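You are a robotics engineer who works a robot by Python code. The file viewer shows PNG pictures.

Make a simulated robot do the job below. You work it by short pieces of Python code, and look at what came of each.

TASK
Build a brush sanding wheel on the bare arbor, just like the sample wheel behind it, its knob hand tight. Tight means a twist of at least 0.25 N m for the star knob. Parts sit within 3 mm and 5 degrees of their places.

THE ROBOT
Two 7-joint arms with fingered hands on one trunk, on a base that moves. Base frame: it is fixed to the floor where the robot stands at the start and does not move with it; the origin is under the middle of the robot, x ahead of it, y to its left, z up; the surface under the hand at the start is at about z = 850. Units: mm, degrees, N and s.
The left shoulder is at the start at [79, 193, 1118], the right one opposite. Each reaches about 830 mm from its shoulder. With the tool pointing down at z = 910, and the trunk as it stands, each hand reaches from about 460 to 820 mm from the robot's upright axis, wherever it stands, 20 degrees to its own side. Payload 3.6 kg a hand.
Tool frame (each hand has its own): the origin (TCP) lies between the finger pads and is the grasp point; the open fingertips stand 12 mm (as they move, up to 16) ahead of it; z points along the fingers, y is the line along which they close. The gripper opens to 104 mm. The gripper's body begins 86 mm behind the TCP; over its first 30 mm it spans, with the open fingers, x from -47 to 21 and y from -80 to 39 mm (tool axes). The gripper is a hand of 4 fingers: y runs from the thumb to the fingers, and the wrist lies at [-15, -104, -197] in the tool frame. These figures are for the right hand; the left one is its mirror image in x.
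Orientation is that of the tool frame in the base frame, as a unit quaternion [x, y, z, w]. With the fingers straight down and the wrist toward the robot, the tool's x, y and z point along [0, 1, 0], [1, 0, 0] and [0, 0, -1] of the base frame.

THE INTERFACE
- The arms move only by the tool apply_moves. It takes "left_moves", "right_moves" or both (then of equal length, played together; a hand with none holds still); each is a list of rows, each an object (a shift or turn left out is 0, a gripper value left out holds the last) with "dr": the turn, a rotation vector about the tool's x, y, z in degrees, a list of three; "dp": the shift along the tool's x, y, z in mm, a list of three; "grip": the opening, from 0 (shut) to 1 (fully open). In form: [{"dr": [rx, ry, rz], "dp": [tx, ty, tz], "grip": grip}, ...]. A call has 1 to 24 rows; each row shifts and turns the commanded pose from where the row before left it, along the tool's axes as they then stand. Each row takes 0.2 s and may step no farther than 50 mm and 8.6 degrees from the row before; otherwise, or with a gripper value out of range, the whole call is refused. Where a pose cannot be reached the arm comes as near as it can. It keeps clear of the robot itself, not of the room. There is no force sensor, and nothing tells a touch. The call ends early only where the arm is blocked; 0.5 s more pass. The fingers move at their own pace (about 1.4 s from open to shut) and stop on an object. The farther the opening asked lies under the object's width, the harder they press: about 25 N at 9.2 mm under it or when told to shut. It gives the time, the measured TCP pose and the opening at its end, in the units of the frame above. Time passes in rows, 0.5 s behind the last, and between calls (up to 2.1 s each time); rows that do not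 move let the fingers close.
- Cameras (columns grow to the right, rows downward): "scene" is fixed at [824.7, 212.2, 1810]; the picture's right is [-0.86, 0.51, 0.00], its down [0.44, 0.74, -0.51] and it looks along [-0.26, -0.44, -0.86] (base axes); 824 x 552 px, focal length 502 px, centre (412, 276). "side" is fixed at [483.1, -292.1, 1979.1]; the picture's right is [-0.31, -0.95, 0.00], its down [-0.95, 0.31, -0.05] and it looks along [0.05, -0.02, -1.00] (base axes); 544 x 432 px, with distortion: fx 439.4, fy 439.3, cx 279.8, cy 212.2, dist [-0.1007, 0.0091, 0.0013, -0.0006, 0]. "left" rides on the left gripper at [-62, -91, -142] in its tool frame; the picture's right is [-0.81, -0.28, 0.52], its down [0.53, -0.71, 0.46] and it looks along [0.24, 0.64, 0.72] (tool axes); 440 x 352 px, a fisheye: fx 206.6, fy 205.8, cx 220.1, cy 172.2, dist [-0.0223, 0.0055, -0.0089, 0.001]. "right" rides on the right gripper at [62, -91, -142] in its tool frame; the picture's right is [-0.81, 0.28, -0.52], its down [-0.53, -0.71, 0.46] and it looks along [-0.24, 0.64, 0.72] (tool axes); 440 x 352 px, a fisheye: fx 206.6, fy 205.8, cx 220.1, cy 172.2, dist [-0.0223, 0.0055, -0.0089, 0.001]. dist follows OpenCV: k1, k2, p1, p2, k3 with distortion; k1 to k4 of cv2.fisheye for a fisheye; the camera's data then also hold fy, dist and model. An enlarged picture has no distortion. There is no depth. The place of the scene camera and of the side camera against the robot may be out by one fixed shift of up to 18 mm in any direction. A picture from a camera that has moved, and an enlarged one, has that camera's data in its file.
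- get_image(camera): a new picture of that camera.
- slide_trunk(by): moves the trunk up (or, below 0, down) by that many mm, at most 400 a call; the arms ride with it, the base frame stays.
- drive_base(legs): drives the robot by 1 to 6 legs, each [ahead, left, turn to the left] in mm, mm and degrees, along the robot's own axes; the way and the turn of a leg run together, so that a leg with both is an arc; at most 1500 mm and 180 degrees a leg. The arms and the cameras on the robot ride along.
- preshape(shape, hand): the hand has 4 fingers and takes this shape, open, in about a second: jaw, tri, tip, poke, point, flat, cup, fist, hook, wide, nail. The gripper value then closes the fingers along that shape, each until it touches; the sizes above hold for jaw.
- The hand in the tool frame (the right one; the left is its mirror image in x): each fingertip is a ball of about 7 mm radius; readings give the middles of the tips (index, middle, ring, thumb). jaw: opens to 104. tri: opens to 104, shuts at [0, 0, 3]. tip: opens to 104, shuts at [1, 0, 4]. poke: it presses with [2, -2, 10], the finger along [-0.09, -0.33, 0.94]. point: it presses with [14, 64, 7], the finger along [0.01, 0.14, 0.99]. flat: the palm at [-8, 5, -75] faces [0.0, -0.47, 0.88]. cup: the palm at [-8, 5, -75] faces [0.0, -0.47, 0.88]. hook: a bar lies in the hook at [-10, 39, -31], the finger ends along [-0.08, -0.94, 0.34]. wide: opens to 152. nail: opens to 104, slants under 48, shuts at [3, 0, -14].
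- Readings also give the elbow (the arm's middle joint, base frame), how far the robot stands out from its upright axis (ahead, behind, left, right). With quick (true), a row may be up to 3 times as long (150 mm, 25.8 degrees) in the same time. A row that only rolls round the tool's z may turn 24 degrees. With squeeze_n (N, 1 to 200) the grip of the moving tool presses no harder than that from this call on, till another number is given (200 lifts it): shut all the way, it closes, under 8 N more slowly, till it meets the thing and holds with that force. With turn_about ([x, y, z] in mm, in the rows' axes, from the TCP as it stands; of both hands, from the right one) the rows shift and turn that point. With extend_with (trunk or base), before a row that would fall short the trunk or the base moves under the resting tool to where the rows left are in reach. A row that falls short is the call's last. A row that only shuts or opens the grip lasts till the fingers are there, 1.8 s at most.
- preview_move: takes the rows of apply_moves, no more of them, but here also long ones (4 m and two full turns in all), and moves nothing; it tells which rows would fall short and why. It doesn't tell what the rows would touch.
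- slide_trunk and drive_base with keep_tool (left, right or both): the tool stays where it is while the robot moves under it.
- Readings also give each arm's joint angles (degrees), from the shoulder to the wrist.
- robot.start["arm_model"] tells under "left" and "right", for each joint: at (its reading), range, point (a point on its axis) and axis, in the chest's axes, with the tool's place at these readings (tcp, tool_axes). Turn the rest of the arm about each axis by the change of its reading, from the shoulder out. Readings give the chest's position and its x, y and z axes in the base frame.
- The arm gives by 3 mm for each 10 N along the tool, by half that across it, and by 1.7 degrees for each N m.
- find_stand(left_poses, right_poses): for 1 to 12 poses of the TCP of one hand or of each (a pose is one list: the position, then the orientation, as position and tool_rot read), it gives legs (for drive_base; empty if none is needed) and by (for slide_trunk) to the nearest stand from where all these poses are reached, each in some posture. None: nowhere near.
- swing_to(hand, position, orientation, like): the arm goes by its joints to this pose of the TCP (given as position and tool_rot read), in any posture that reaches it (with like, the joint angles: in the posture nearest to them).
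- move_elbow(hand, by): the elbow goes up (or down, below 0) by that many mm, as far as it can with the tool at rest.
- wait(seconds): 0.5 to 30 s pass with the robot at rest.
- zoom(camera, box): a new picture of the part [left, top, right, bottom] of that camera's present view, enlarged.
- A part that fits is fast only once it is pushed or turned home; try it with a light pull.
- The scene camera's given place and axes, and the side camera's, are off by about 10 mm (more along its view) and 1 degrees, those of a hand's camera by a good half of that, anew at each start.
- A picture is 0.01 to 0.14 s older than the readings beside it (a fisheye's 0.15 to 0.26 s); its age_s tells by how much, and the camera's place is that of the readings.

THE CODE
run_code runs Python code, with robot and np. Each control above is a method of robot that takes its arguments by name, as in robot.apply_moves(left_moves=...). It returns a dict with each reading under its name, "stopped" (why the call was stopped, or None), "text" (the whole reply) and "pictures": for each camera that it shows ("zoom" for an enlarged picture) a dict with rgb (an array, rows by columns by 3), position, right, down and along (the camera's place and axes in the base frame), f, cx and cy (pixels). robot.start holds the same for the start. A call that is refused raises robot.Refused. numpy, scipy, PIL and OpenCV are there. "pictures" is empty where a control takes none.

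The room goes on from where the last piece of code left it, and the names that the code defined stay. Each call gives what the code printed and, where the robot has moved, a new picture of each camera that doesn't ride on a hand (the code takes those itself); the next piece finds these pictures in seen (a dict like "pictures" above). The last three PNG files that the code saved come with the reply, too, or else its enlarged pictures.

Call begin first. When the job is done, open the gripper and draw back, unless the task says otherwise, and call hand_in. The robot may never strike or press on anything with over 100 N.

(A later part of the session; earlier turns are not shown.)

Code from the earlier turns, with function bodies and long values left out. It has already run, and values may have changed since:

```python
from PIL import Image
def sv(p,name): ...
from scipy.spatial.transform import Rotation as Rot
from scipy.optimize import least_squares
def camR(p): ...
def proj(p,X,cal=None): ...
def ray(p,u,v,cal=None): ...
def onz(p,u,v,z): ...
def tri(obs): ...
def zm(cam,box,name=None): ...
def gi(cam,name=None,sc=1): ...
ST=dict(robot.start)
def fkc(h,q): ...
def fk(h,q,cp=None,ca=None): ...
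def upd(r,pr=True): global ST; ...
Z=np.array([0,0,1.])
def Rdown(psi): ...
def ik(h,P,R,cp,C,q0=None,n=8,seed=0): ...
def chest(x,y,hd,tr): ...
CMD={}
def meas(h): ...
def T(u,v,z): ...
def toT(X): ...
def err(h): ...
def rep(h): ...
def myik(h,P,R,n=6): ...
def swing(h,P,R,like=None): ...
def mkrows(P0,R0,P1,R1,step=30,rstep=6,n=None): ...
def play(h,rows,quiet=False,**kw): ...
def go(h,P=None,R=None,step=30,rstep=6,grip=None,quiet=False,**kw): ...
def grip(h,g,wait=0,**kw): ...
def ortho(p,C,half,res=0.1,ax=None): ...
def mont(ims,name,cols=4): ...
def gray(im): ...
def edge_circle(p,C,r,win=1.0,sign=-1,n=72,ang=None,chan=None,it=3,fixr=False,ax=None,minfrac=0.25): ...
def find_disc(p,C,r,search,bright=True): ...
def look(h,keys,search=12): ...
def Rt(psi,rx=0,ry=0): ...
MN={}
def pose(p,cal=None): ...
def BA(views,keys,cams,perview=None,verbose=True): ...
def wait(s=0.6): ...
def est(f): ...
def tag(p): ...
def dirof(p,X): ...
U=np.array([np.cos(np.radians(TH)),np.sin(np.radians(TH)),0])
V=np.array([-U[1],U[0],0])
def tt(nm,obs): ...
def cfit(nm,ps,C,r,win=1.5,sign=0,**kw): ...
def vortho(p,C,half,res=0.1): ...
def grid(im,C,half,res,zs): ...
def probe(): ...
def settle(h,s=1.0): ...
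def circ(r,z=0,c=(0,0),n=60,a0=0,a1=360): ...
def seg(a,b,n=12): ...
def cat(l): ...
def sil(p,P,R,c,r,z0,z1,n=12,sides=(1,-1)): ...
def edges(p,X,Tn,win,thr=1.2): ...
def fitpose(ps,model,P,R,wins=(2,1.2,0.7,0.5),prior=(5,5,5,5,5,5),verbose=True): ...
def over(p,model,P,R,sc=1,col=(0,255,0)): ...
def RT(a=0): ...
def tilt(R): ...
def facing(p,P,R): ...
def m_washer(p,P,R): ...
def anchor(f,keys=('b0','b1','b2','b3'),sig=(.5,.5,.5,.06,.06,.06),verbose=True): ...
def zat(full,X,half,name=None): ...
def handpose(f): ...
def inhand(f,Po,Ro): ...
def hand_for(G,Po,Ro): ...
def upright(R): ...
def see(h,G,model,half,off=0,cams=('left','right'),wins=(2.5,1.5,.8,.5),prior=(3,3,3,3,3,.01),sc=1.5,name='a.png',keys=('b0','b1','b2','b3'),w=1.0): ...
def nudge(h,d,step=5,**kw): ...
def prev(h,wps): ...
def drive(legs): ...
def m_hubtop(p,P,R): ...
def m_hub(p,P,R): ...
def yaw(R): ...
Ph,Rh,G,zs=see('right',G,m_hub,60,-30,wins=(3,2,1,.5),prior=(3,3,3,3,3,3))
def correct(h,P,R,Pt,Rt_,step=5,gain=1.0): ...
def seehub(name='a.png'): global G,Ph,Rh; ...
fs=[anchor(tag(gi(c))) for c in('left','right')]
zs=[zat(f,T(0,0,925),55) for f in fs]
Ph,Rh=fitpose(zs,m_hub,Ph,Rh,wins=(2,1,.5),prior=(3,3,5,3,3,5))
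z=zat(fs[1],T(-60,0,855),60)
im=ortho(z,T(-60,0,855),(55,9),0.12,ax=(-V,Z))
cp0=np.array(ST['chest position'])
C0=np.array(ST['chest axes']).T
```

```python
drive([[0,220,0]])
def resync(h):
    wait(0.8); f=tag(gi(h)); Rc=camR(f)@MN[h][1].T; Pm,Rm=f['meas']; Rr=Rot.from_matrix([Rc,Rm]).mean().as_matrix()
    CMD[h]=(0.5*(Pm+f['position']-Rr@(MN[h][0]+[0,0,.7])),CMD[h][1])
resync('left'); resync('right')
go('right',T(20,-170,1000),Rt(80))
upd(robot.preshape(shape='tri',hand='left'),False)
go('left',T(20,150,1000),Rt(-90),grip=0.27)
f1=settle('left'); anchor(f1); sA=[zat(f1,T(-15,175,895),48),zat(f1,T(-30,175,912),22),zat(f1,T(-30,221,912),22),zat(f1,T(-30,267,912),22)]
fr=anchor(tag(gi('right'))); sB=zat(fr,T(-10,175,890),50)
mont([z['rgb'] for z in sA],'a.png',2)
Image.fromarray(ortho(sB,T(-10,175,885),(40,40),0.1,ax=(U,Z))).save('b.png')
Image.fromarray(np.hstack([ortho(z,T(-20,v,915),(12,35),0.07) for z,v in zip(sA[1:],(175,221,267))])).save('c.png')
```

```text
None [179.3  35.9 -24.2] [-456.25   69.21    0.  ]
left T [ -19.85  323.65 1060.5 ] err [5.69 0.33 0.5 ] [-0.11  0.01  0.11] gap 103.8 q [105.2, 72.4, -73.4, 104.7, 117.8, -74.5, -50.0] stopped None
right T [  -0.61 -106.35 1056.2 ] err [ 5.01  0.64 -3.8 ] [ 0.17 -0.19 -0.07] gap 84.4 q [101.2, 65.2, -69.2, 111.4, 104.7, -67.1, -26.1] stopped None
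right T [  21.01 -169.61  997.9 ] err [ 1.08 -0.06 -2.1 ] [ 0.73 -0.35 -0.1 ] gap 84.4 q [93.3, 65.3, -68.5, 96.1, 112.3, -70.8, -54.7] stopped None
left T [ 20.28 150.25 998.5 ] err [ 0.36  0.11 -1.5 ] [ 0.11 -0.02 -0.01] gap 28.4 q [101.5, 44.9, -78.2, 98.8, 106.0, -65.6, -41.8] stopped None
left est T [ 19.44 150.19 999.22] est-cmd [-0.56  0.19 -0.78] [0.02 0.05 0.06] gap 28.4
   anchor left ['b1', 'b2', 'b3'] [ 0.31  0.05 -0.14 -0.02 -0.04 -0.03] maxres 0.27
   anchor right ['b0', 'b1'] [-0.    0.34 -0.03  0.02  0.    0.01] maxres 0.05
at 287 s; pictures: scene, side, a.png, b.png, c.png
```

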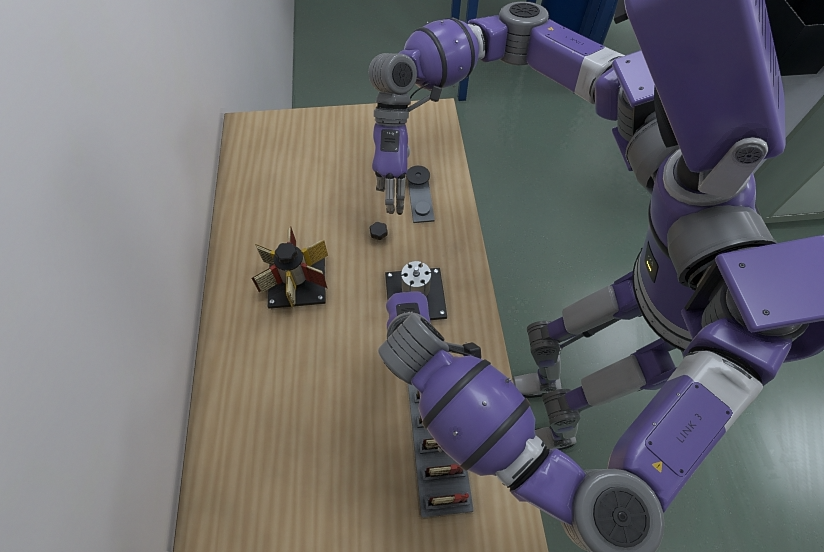

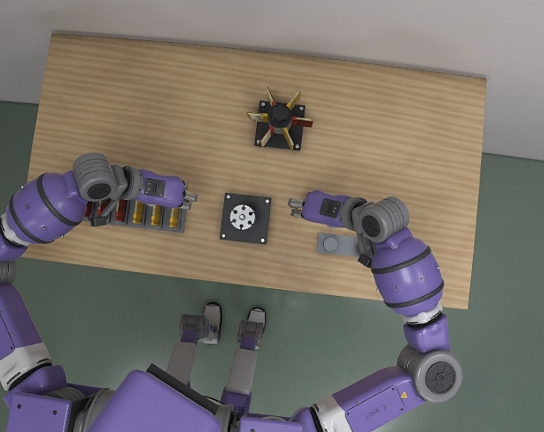

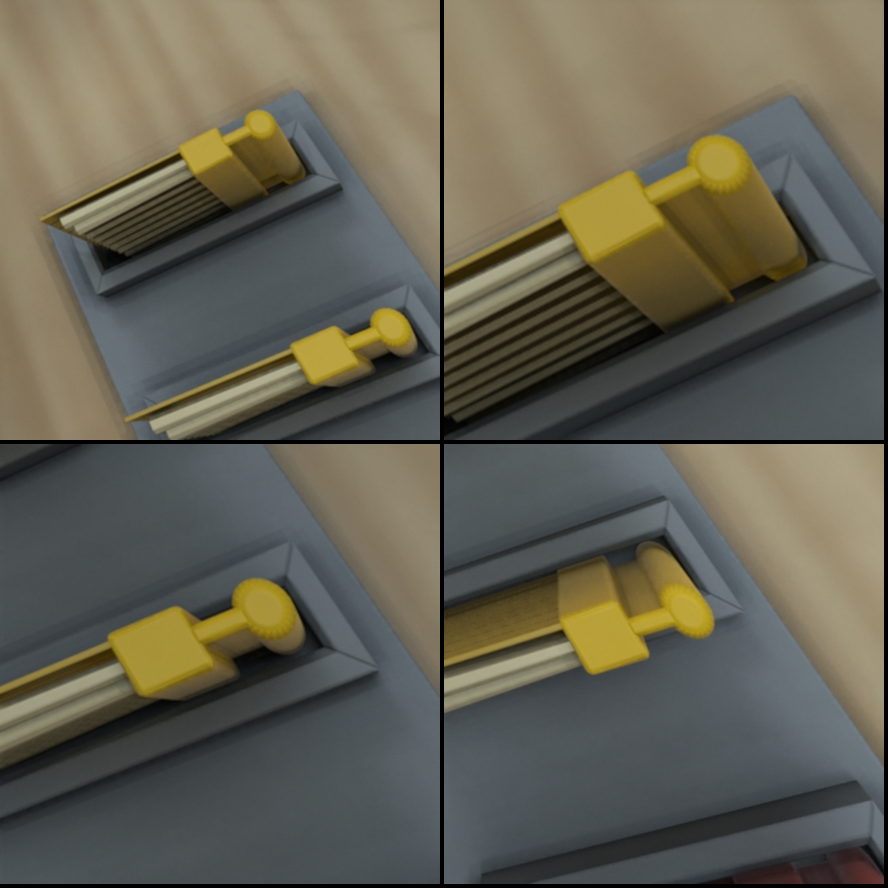

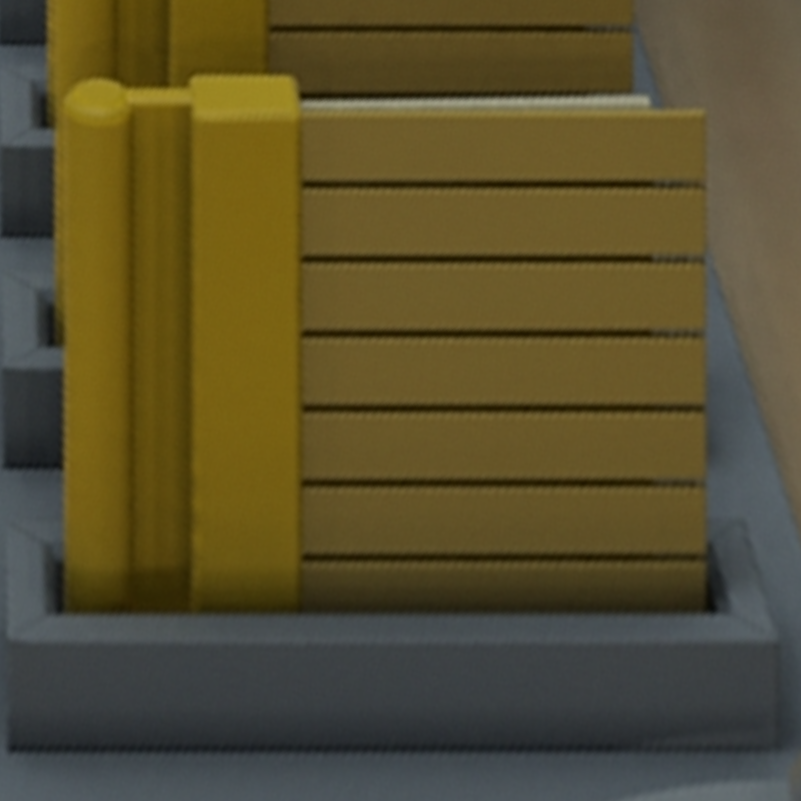

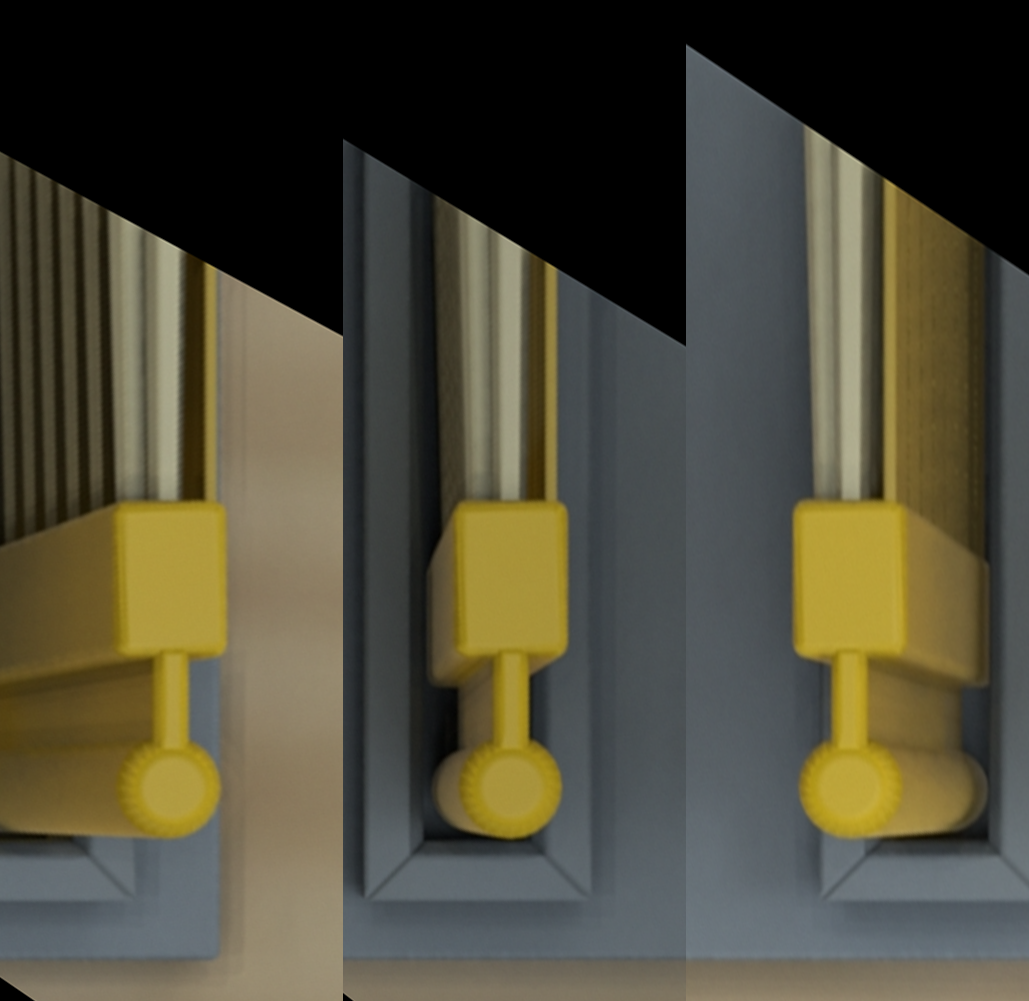

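```python
SL=59.6
def m_strip(p,P,R,bottom=True):
    o=R.T@(pose(p)[0]-P); a=np.degrees(np.arctan2(o[1],o[0])); s=1 if o[1]>0 else -1; x0,x1,w=9.45,20.15,3.95; l=[]
    zb=-SL+1.5 if bottom else -42
    l.append(sil(p,P,R,(0,0),3.5,-2,zb,n=24,sides=[k for k in(1,-1) if np.cos(np.radians(a+90*k))<0.9]))
    l.append(circ(3.5,-1.2,n=10,a0=a+100,a1=a+270) if abs(o[2])>2*np.hypot(o[0],o[1]) else circ(2.4,0,n=8,a0=a+120,a1=a+250))
    c=0.25
    l+=[seg([x0+1,-s*(w-.1),-c],[x1-1,-s*(w-.1),-c],8),seg([x1-.1,-w+1,-c],[x1-.1,w-1,-c],5)]
    l+=[seg([x1-.15,s*(w-.15),-2],[x1-.15,s*(w-.15),zb],24),seg([x0+.15,s*(w-.15),-2],[x0+.15,s*(w-.15),zb],16)]
    l+=[seg([22,-2.75-s*.4,-.2],[60,-2.75-s*.4,-.2],20),seg([60.4,-2.75+s*.4*(o[0]<60),-2],[60.4,-2.75+s*.4*(o[0]<60),zb],20)]
    if bottom:
        l+=[circ(3.5,-SL+1.2,n=10,a0=a-70,a1=a+80),seg([x0+1,s*(w-.1),-SL+c],[x1-1,s*(w-.1),-SL+c],8)]
        if s<0: l.append(seg([22,-3.15,-SL+.2],[60,-3.15,-SL+.2],20))
    return cat(l)
m_rack=lambda p,P,R: m_strip(p,P,R,False)
P1,R1=fitpose([sA[0],sA[1],sB],m_rack,T(-40,175,915),RT(0),wins=(1.5,1,.6,.4),prior=(2,2,2,2,2,2)); print(toT(P1),tilt(R1),yaw(R1))
mont([over(z,m_rack,P1,R1,1.5) for z in(sA[0],sA[1],sB)],'a.png',2)
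go('left',T(-3,175,935),Rt(-90),step=15); f=settle('left'); print(ST['left_fingertips'])
z=zat(f,T(-12,175,900),50,'b.png')
```

```text
fit [('left', 89, 127, 0.07), ('left', 82, 127, 0.05), ('right', 96, 125, 0.05)] shift [-0.18  0.03  1.21  0.04  0.02  1.35]
[-40.18 175.03 916.21] [ 0.02 -0.04] 1.351590170633004
left T [ -2.37 174.84 935.6 ] err [ 0.51 -0.41  0.6 ] [-0.   -0.   -0.01] gap 28.4 q [94.5, 50.3, -80.9, 102.6, 103.0, -59.4, -46.3] stopped None
left est T [ -2.85 174.7  935.49] est-cmd [ 0.15 -0.3   0.49] [-0.03  0.06  0.08] gap 28.4
[[-8.9, 20.7, 4.2], [7.6, 20.8, 4.7], [24.9, -6.8, -56.1], [-0.4, -21.3, 3.4]]
at 289 s; pictures: scene, side, a.png, b.png
```

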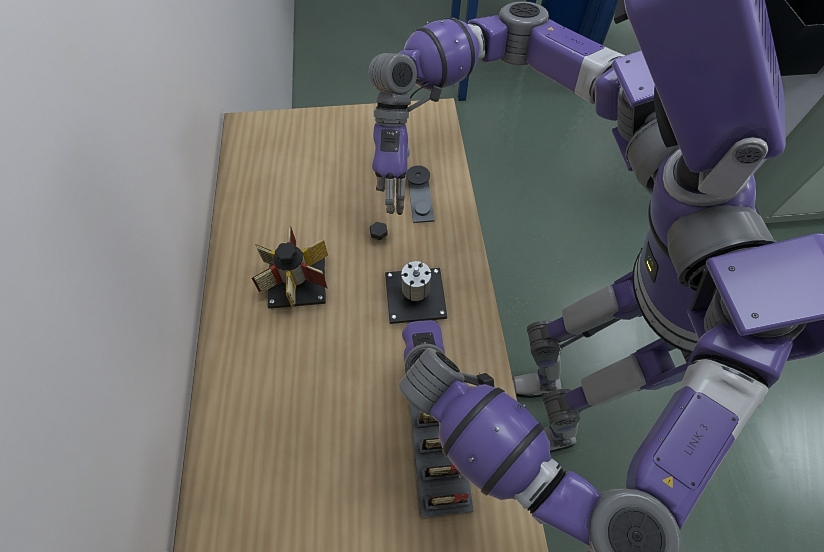

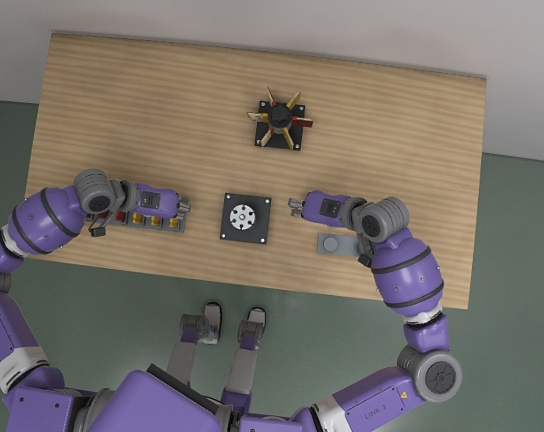

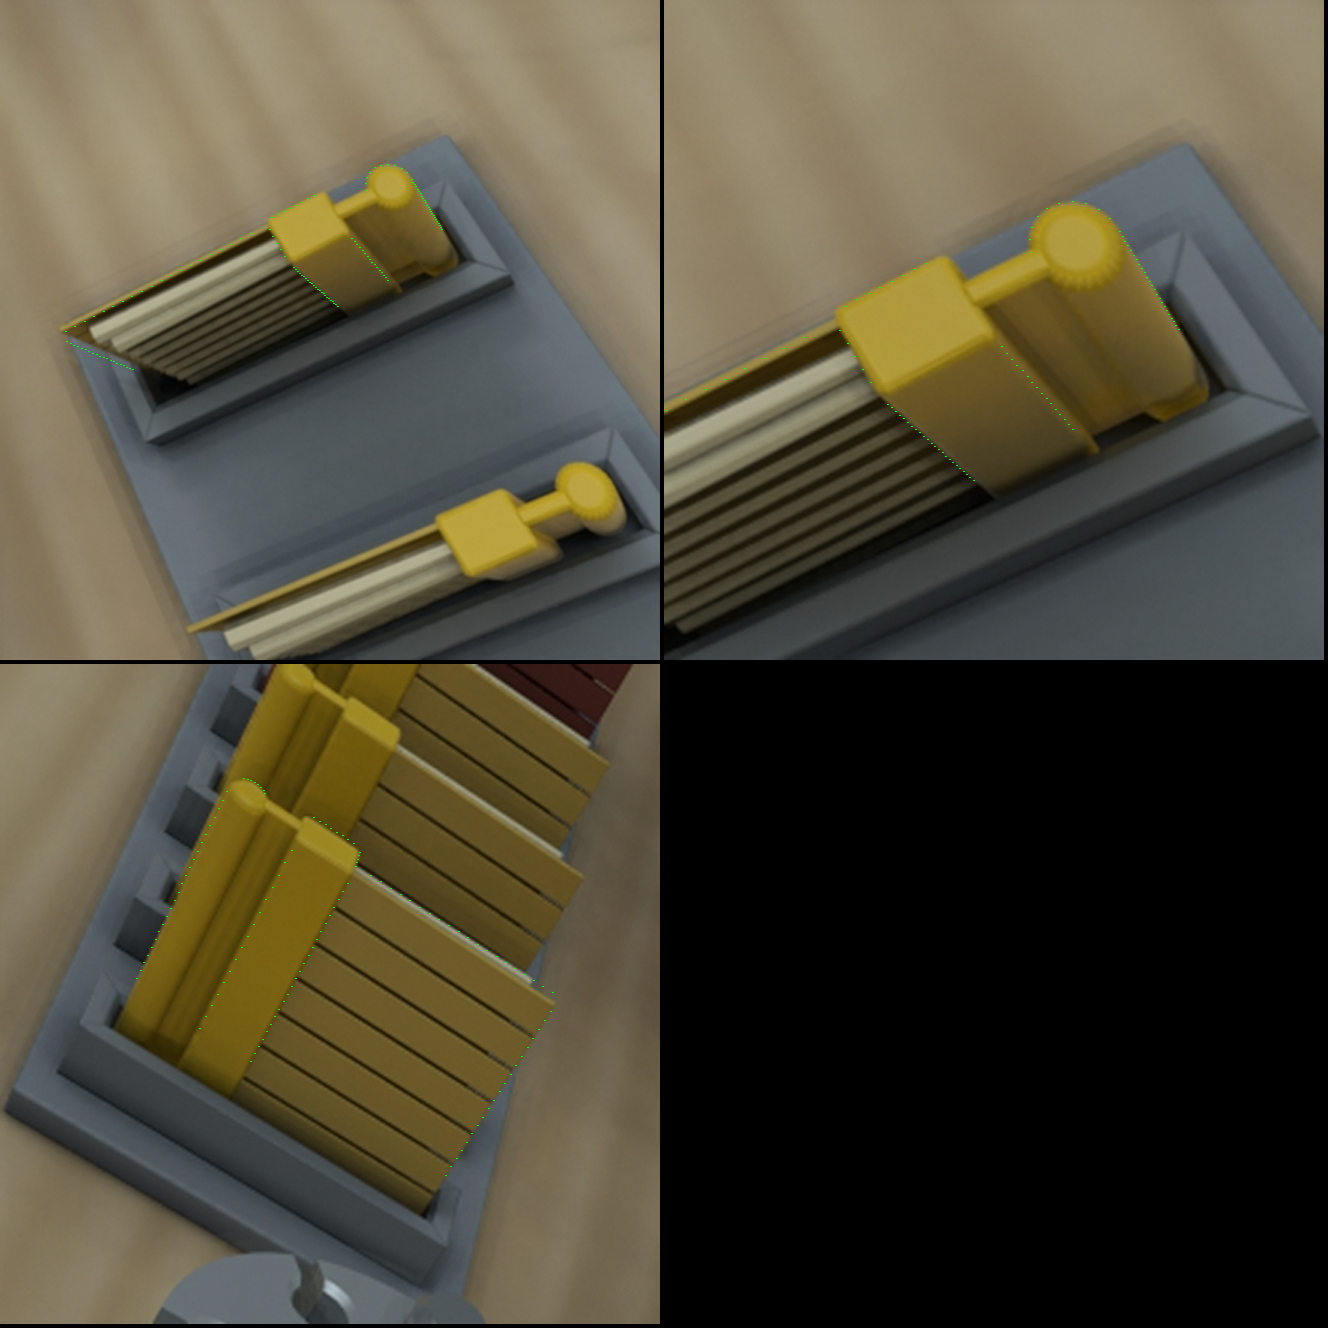

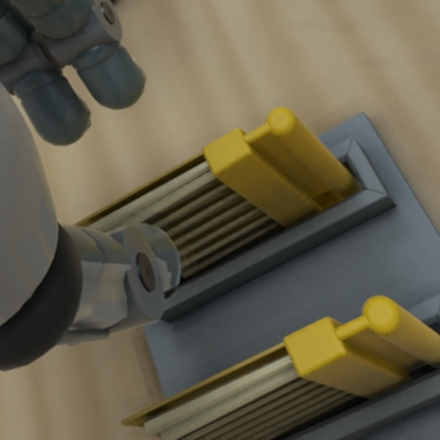

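```python
nudge('left',[0,0.3,-30],step=6); f=settle('left',0.8); z0=zat(f,T(-12,175,895),50)
grip('left',0.0,4,squeeze_n=12); f=settle('left',0.5); z1=zat(f,T(-12,175,895),50); zr1=zat(tag(gi('right')),T(-10,175,900),55)
nudge('left',[0,0,24],step=4); f=settle('left',0.8); z2=zat(f,T(-12,175,919),50); zr2=zat(tag(gi('right')),T(-10,175,915),55); print(ST['left_fingertips'])
mont([z['rgb'] for z in(z0,z1,zr1,z2,zr2)],'a.png',3)
```

```text
left est T [ -3.96 175.72 905.63] est-cmd [-0.96  0.42  0.63] [-0.05  0.04  0.05] gap 28.4
left gap 0.6 tips [[-9.9, 6.4, 4.1], [10.1, 5.6, 4.9], [25.0, -7.3, -62.6], [0.4, -10.9, 3.3]]
left est T [ -4.02 175.63 905.68] est-cmd [-1.02  0.33  0.68] [-0.06  0.04  0.04] gap 0.6
left est T [ -2.74 175.61 928.33] est-cmd [ 0.26  0.31 -0.67] [-0.02  0.05  0.08] gap 1.6
[[-8.4, 6.4, 3.9], [9.9, 5.8, 4.1], [25.0, -3.7, -65.9], [0.4, -10.9, 3.3]]
at 296 s; pictures: scene, side, a.png
```

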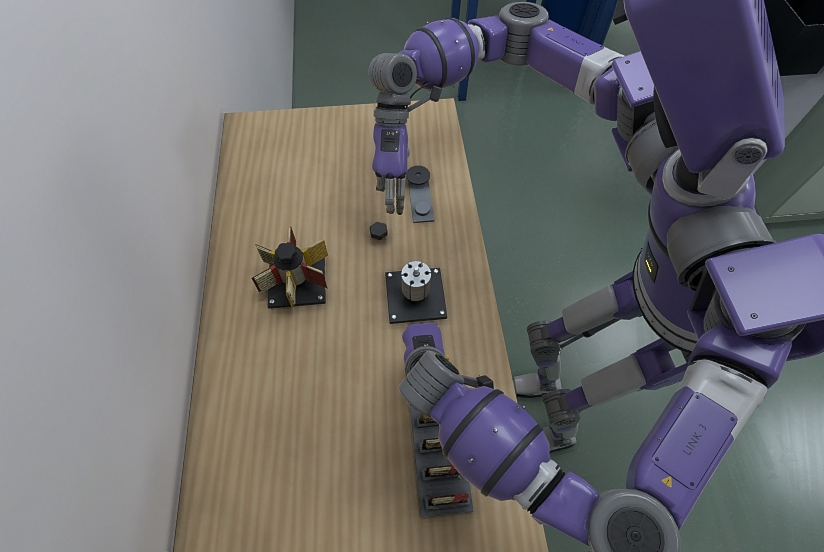

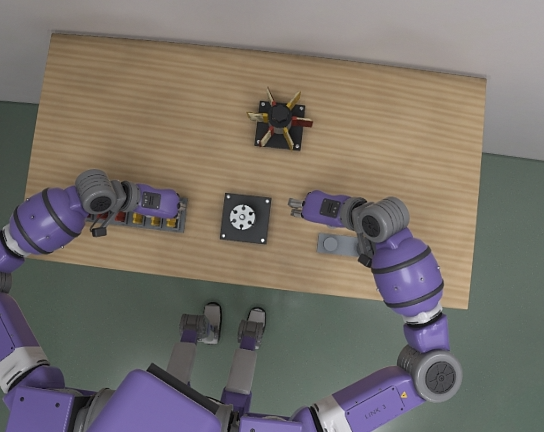

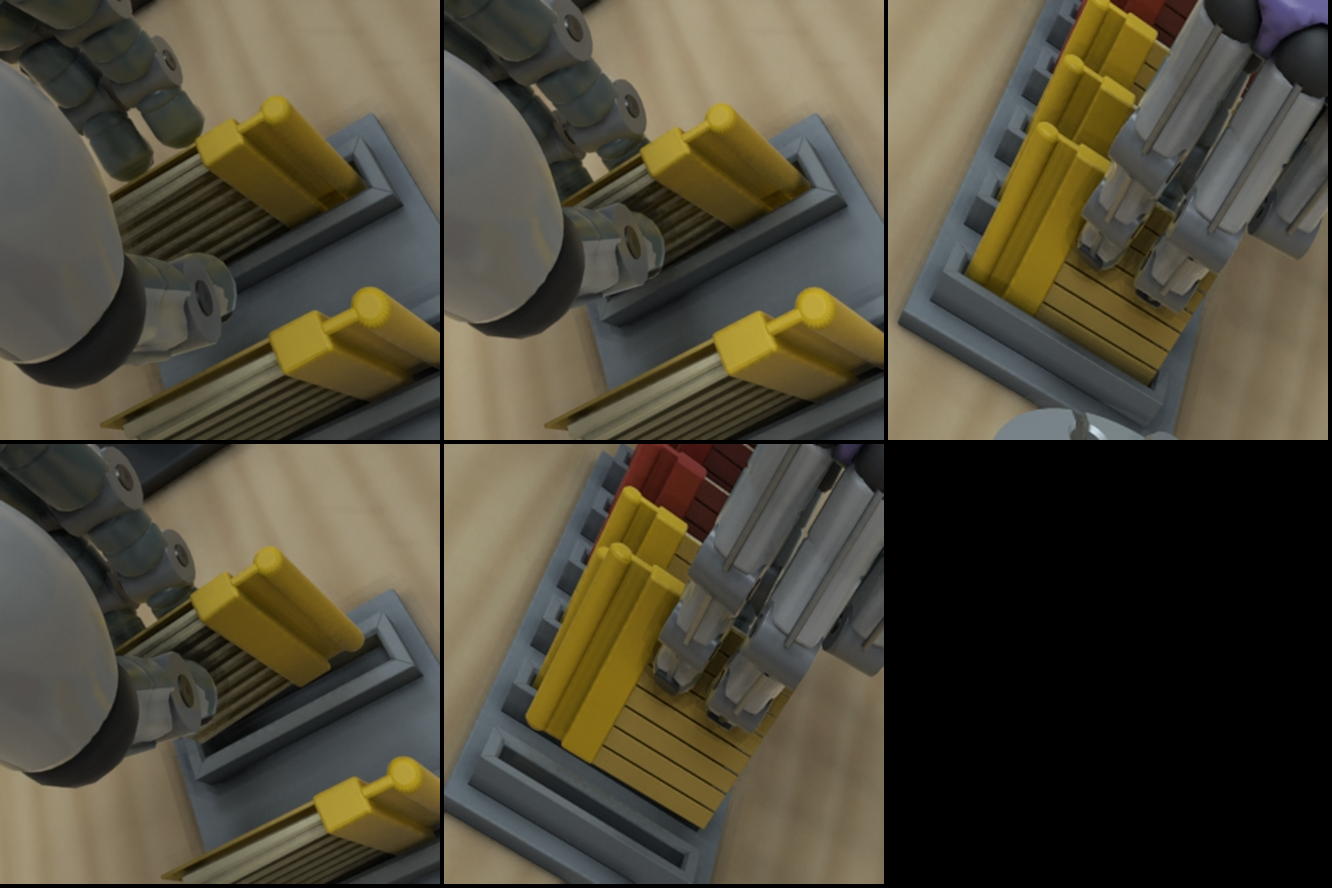

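```python
go('left',CMD['left'][0]*[1,1,0]+1030*Z,step=20); go('left',T(58,0,1030),step=25); go('left',T(58,0,1008),step=8)
wait(1); fl=anchor(tag(gi('left'))); fr=anchor(tag(gi('right')))
zl=zat(fl,T(35,0,985),52); zr=zat(fr,T(35,0,985),52); zl2=zat(fl,T(21,0,955),22); zr2=zat(fr,T(21,0,955),22)
Ps,Rs=fitpose([zl,zr],m_strip,T(21.5,1.5,1018),RT(0),wins=(4,3,2,1,.5),prior=(4,4,4,4,4,4)); print(toT(Ps),tilt(Rs),yaw(Rs))
mont([over(z,m_strip,Ps,Rs,1.5) for z in(zl,zr,zl2,zr2)],'a.png',2)
Image.fromarray(ortho(zr,Ps+Rs@np.array([28,-3.15,-30]),(38,36),0.08,ax=(Rs[:,0],Rs[:,2]))).save('b.png')
```

```text
left T [  -2.42  175.92 1030.3 ] err [0.78 0.32 0.3 ] [-0.   -0.   -0.01] gap 0.3 q [104.1, 51.1, -76.6, 104.9, 109.2, -68.3, -40.4] stopped None
left T [  56.41    1.11 1031.1 ] err [-0.98  1.67  1.1 ] [ 0.14  0.09 -0.01] gap 0.7 q [107.8, 18.6, -80.1, 79.6, 102.8, -65.3, -33.2] stopped None
left T [  57.53   -0.14 1008.8 ] err [-0.48  0.07  0.8 ] [-0.   -0.   -0.01] gap 0.7 q [106.2, 18.7, -81.7, 79.4, 102.3, -63.0, -34.4] stopped None
   anchor left ['b1', 'b2', 'b3'] [-0.1  -0.36  0.03 -0.01 -0.    0.03] maxres 0.28
   anchor right ['b0', 'b1', 'b2'] [0.03 0.29 0.03 0.03 0.   0.01] maxres 0.08
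   fit [('left', 65, 143, 0.22), ('right', 102, 163, 0.11)] shift [ 1.46  0.01  3.73 -0.62  1.6   3.66]
[  22.96    1.51 1021.73] [1.57 0.67] 3.648703288581589
at 302 s; pictures: scene, side, a.png, b.png
```

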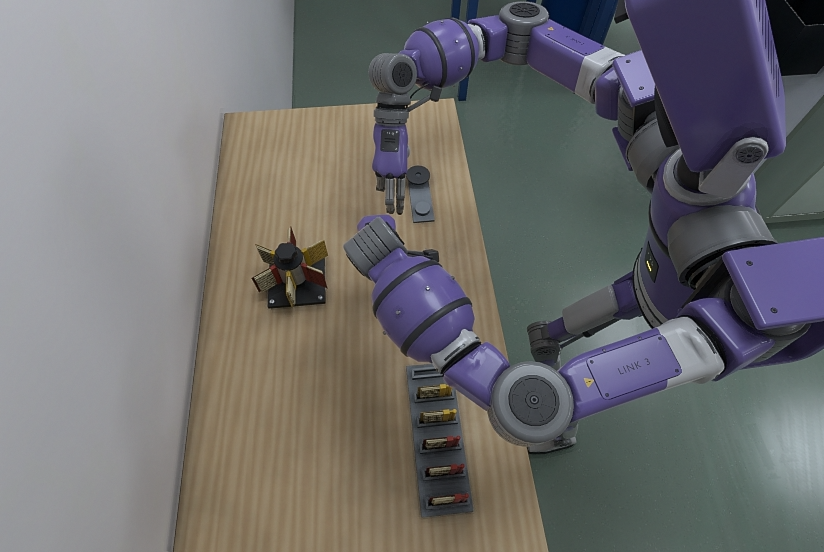

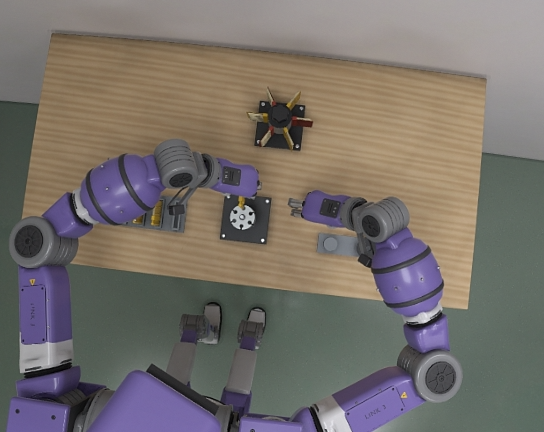

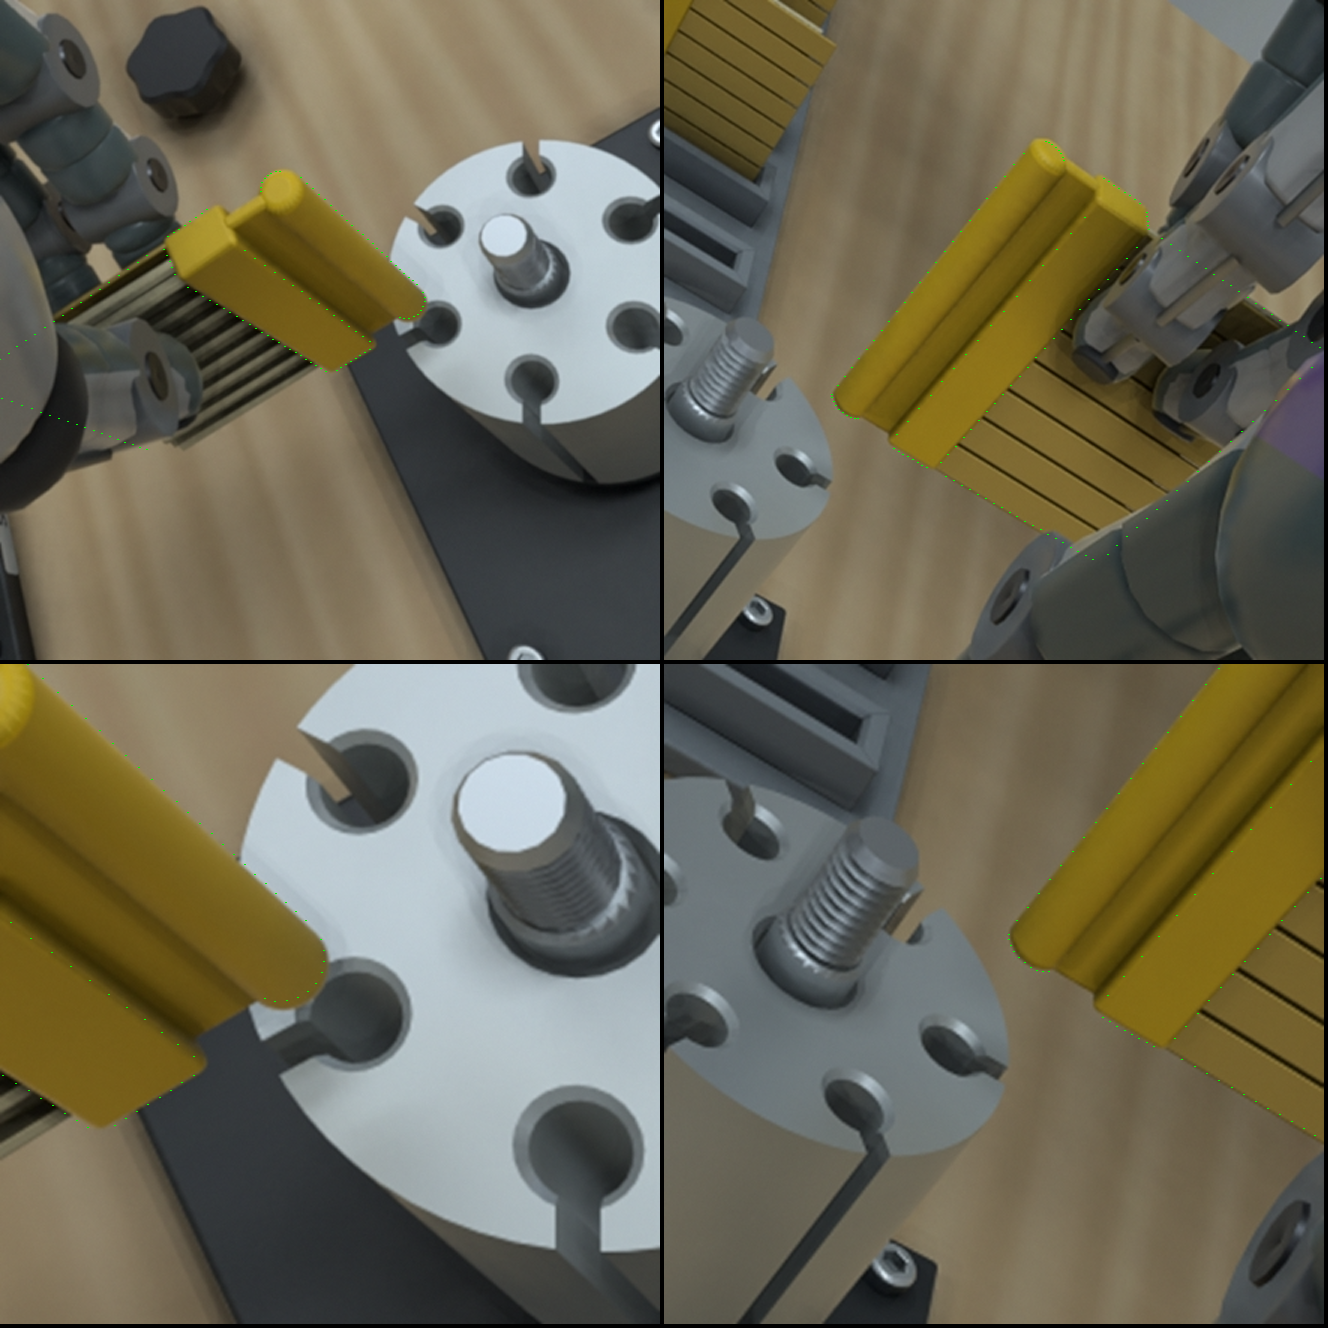

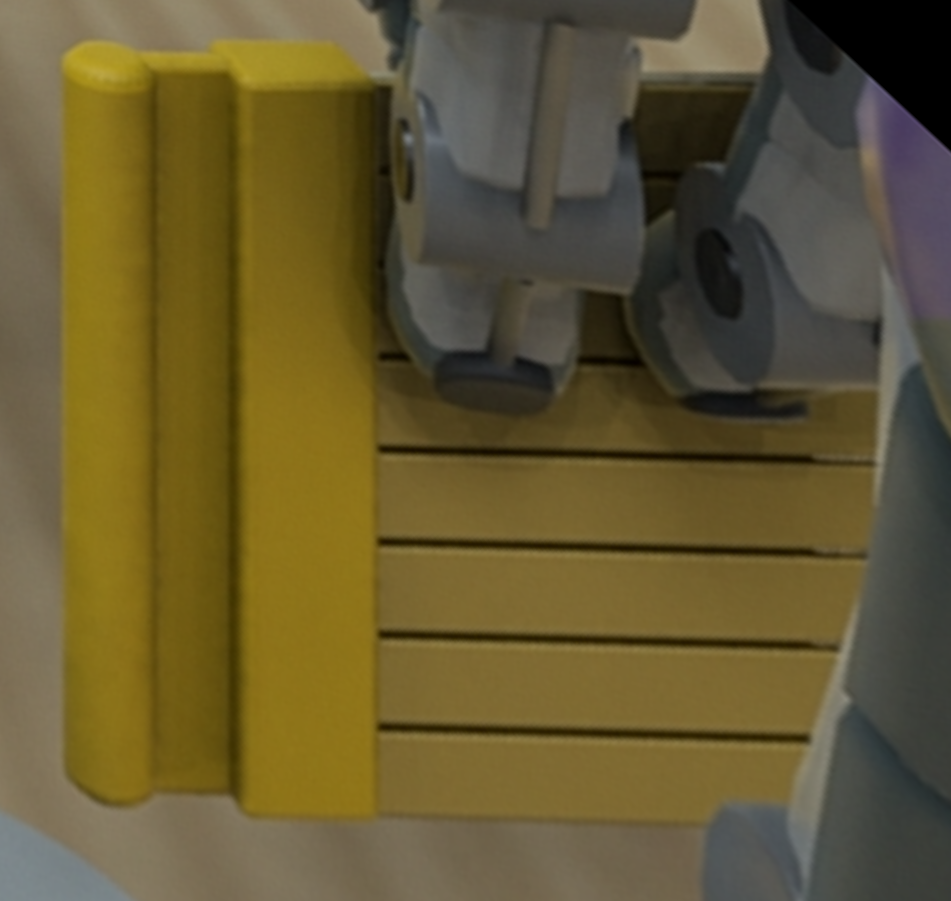

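```python
SV=[zl,zr]
go('right',T(40,-170,960),Rt(88),grip=0.2); wait(1); fr=anchor(tag(gi('right'))); SV.append(zat(fr,T(45,0,990),55))
go('right',T(-45,-165,945),Rt(40)); wait(1); fr=anchor(tag(gi('right'))); SV.append(zat(fr,T(45,0,990),55))
SV.append(zat(gi('side'),T(35,0,1010),35))
SP=dict(SL=59.0,x0=9.45,x1=20.15,w=3.95,rb=3.5,py=-3.15,pt=-0.7,pb=0.4,pe=60.4,ch=1.2)
def m_strip(p,P,R,bottom=True,sp=None):
    sp=sp or SP; SL,x0,x1,w,rb,py,pt,pb,pe,ch=[sp[k] for k in('SL','x0','x1','w','rb','py','pt','pb','pe','ch')]
    o=R.T@(pose(p)[0]-P); a=np.degrees(np.arctan2(o[1],o[0])); s=1 if o[1]>0 else -1; l=[]; c=0.25
    el=np.degrees(np.arctan2(o[2],np.hypot(o[0],o[1]))); zb=-SL+2 if bottom else -42
    if el>75:
        return cat([circ(rb,-ch,n=20,a0=30,a1=345),seg([x0+1,w,-.5],[x1-1,w,-.5],12),seg([x0+1,-w,-.5],[x1-1,-w,-.5],12)])
    l.append(sil(p,P,R,(0,0),rb,-2,zb,n=24,sides=[k for k in(1,-1) if np.cos(np.radians(a+90*k))<0]))
    l.append(circ(rb,-ch,n=8,a0=a+110,a1=a+260) if el>48 else circ(rb-ch,0,n=6,a0=a+135,a1=a+240))
    l+=[seg([x0+1,-s*(w-c),-c],[x1-1,-s*(w-c),-c],10),seg([x1-c,-w+1,-c],[x1-c,w-1,-c],5)]
    l+=[seg([x1-.15,s*(w-.15),-2 if s>0 else -25],[x1-.15,s*(w-.15),zb],20),seg([x0+.15,s*(w-.15),-2],[x0+.15,s*(w-.15),zb],16)]
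    if s>0: l.append(seg([22,py,pt],[45,py,pt],14))
    else: l.append(seg([pe,py+.8,-28],[pe,py+.8,zb],14))
    if bottom:
        l+=[circ(rb,-SL+ch,n=10,a0=a-70,a1=a+80),seg([x0+1,s*(w-c),-SL+c],[x1-1,s*(w-c),-SL+c],10)]
        if s<0: l.append(seg([22,py,-SL+pb],[pe-1,py,-SL+pb],24))
    return cat(l)
Ps,Rs=fitpose(SV,m_strip,Ps,Rs,wins=(2,1,.6),prior=(4,4,4,4,4,4)); print(toT(Ps),tilt(Rs),yaw(Rs))
names=list(SP)
for win in(1,.7,.5):
    D=[]
    for p in SV:
        M,Tn=m_strip(p,Ps,Rs); D.append(edges(p,M@Rs.T+Ps,Tn@Rs.T,win))
    def rr(x):
        P=Ps+x[:3]; R=Rot.from_rotvec(np.radians(x[3:6])).as_matrix()@Rs; sp={k:SP[k]+x[6+i] for i,k in enumerate(names)}; out=[]
        for p,(q,nn,sc,ok) in zip(SV,D):
            M,_=m_strip(p,Ps,Rs,sp=sp); out.append((((proj(p,M@R.T+P)-q)*nn).sum(1)/sc)[ok])
        r=np.concatenate(out); return np.r_[np.sign(r)*np.sqrt(np.log1p((r/.15)**2)),x[6:]/0.3]
    x=least_squares(rr,np.zeros(6+len(names))).x
    Ps=Ps+x[:3]; Rs=Rot.from_rotvec(np.radians(x[3:6])).as_matrix()@Rs; SP={k:SP[k]+x[6+i] for i,k in enumerate(names)}
print({k:round(float(v),2) for k,v in SP.items()}); Ps,Rs=fitpose(SV,m_strip,Ps,Rs,wins=(.5,)); print(toT(Ps),tilt(Rs),yaw(Rs))
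for pair in([0,3],[0,2],[0]):
    P_,R_=fitpose([SV[i] for i in pair],m_strip,Ps,Rs,wins=(1,.5)); print(pair,toT(P_),tilt(R_),yaw(R_),toT(P_-59*R_[:,2]))
mont([over(SV[i],m_strip,Ps,Rs,1.5 if i<4 else 1.2) for i in(0,2,3,4)],'a.png',2)
```

```text
right T [  40.83 -169.63  960.1 ] err [ 0.91 -0.01  0.1 ] [ 0.39 -0.33 -0.12] gap 28.2 q [90.7, 58.6, -69.0, 85.7, 112.6, -74.2, -67.4] stopped None
   anchor right ['b0', 'b1'] [ 0.21 -0.22 -0.24 -0.03 -0.02  0.  ] maxres 0.08
right T [ -44.89 -165.13  942.4 ] err [ 0.04 -0.17 -2.6 ] [-0.28 -0.36 -0.35] gap 19.2 q [83.5, 82.7, -75.0, 127.7, 72.6, -43.8, 8.7] stopped None
   anchor right ['b0', 'b1', 'b2'] [ 0.41 -0.47  0.45 -0.02 -0.04 -0.02] maxres 0.04
   fit [('left', 79, 117, 0.15), ('right', 93, 139, 0.15), ('right', 75, 139, 0.17), ('right', 59, 139, 0.22), ('side', 8, 44, 0.21)] shift [ 0.22 -0.06 -0.66  0.57  0.1  -1.14]
[  23.16    1.45 1021.07] [1.7 0.1] 2.5084402717566667
{'SL': 59.69, 'x0': 8.98, 'x1': 20.16, 'w': 3.78, 'rb': 3.24, 'py': -2.48, 'pt': -0.98, 'pb': -0.35, 'pe': 60.35, 'ch': 0.74}
   fit [('left', 111, 117, 0.07), ('right', 127, 139, 0.08), ('right', 119, 139, 0.1), ('right', 55, 139, 0.14), ('side', 4, 44, 0.24)] shift [-0.    0.02  0.   -0.03 -0.01 -0.04]
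[  22.84    1.8  1021.65] [1.37 0.22] 1.4550169510402684
   fit [('left', 110, 117, 0.05), ('right', 61, 139, 0.17)] shift [ 0.11 -0.14 -0.08  0.24  0.31 -0.07]
[0, 3] [  22.95    1.66 1021.56] [ 1.68 -0.  ] 1.387306586066344 [ 21.22   1.66 962.59]
   fit [('left', 104, 117, 0.06), ('right', 123, 139, 0.06)] shift [ 0.01 -0.09 -0.08 -0.09 -0.06  0.13]
[0, 2] [  22.85    1.71 1021.57] [1.31 0.32] 1.5900559488339006 [ 21.51   1.38 962.58]
   fit [('left', 111, 117, 0.05)] shift [ 0.07 -0.03 -0.18  0.1   0.28 -0.34]
[0] [  22.91    1.76 1021.47] [1.65 0.13] 1.118991434791713 [ 21.21   1.64 962.49]
at 307 s; pictures: scene, side, a.png
```

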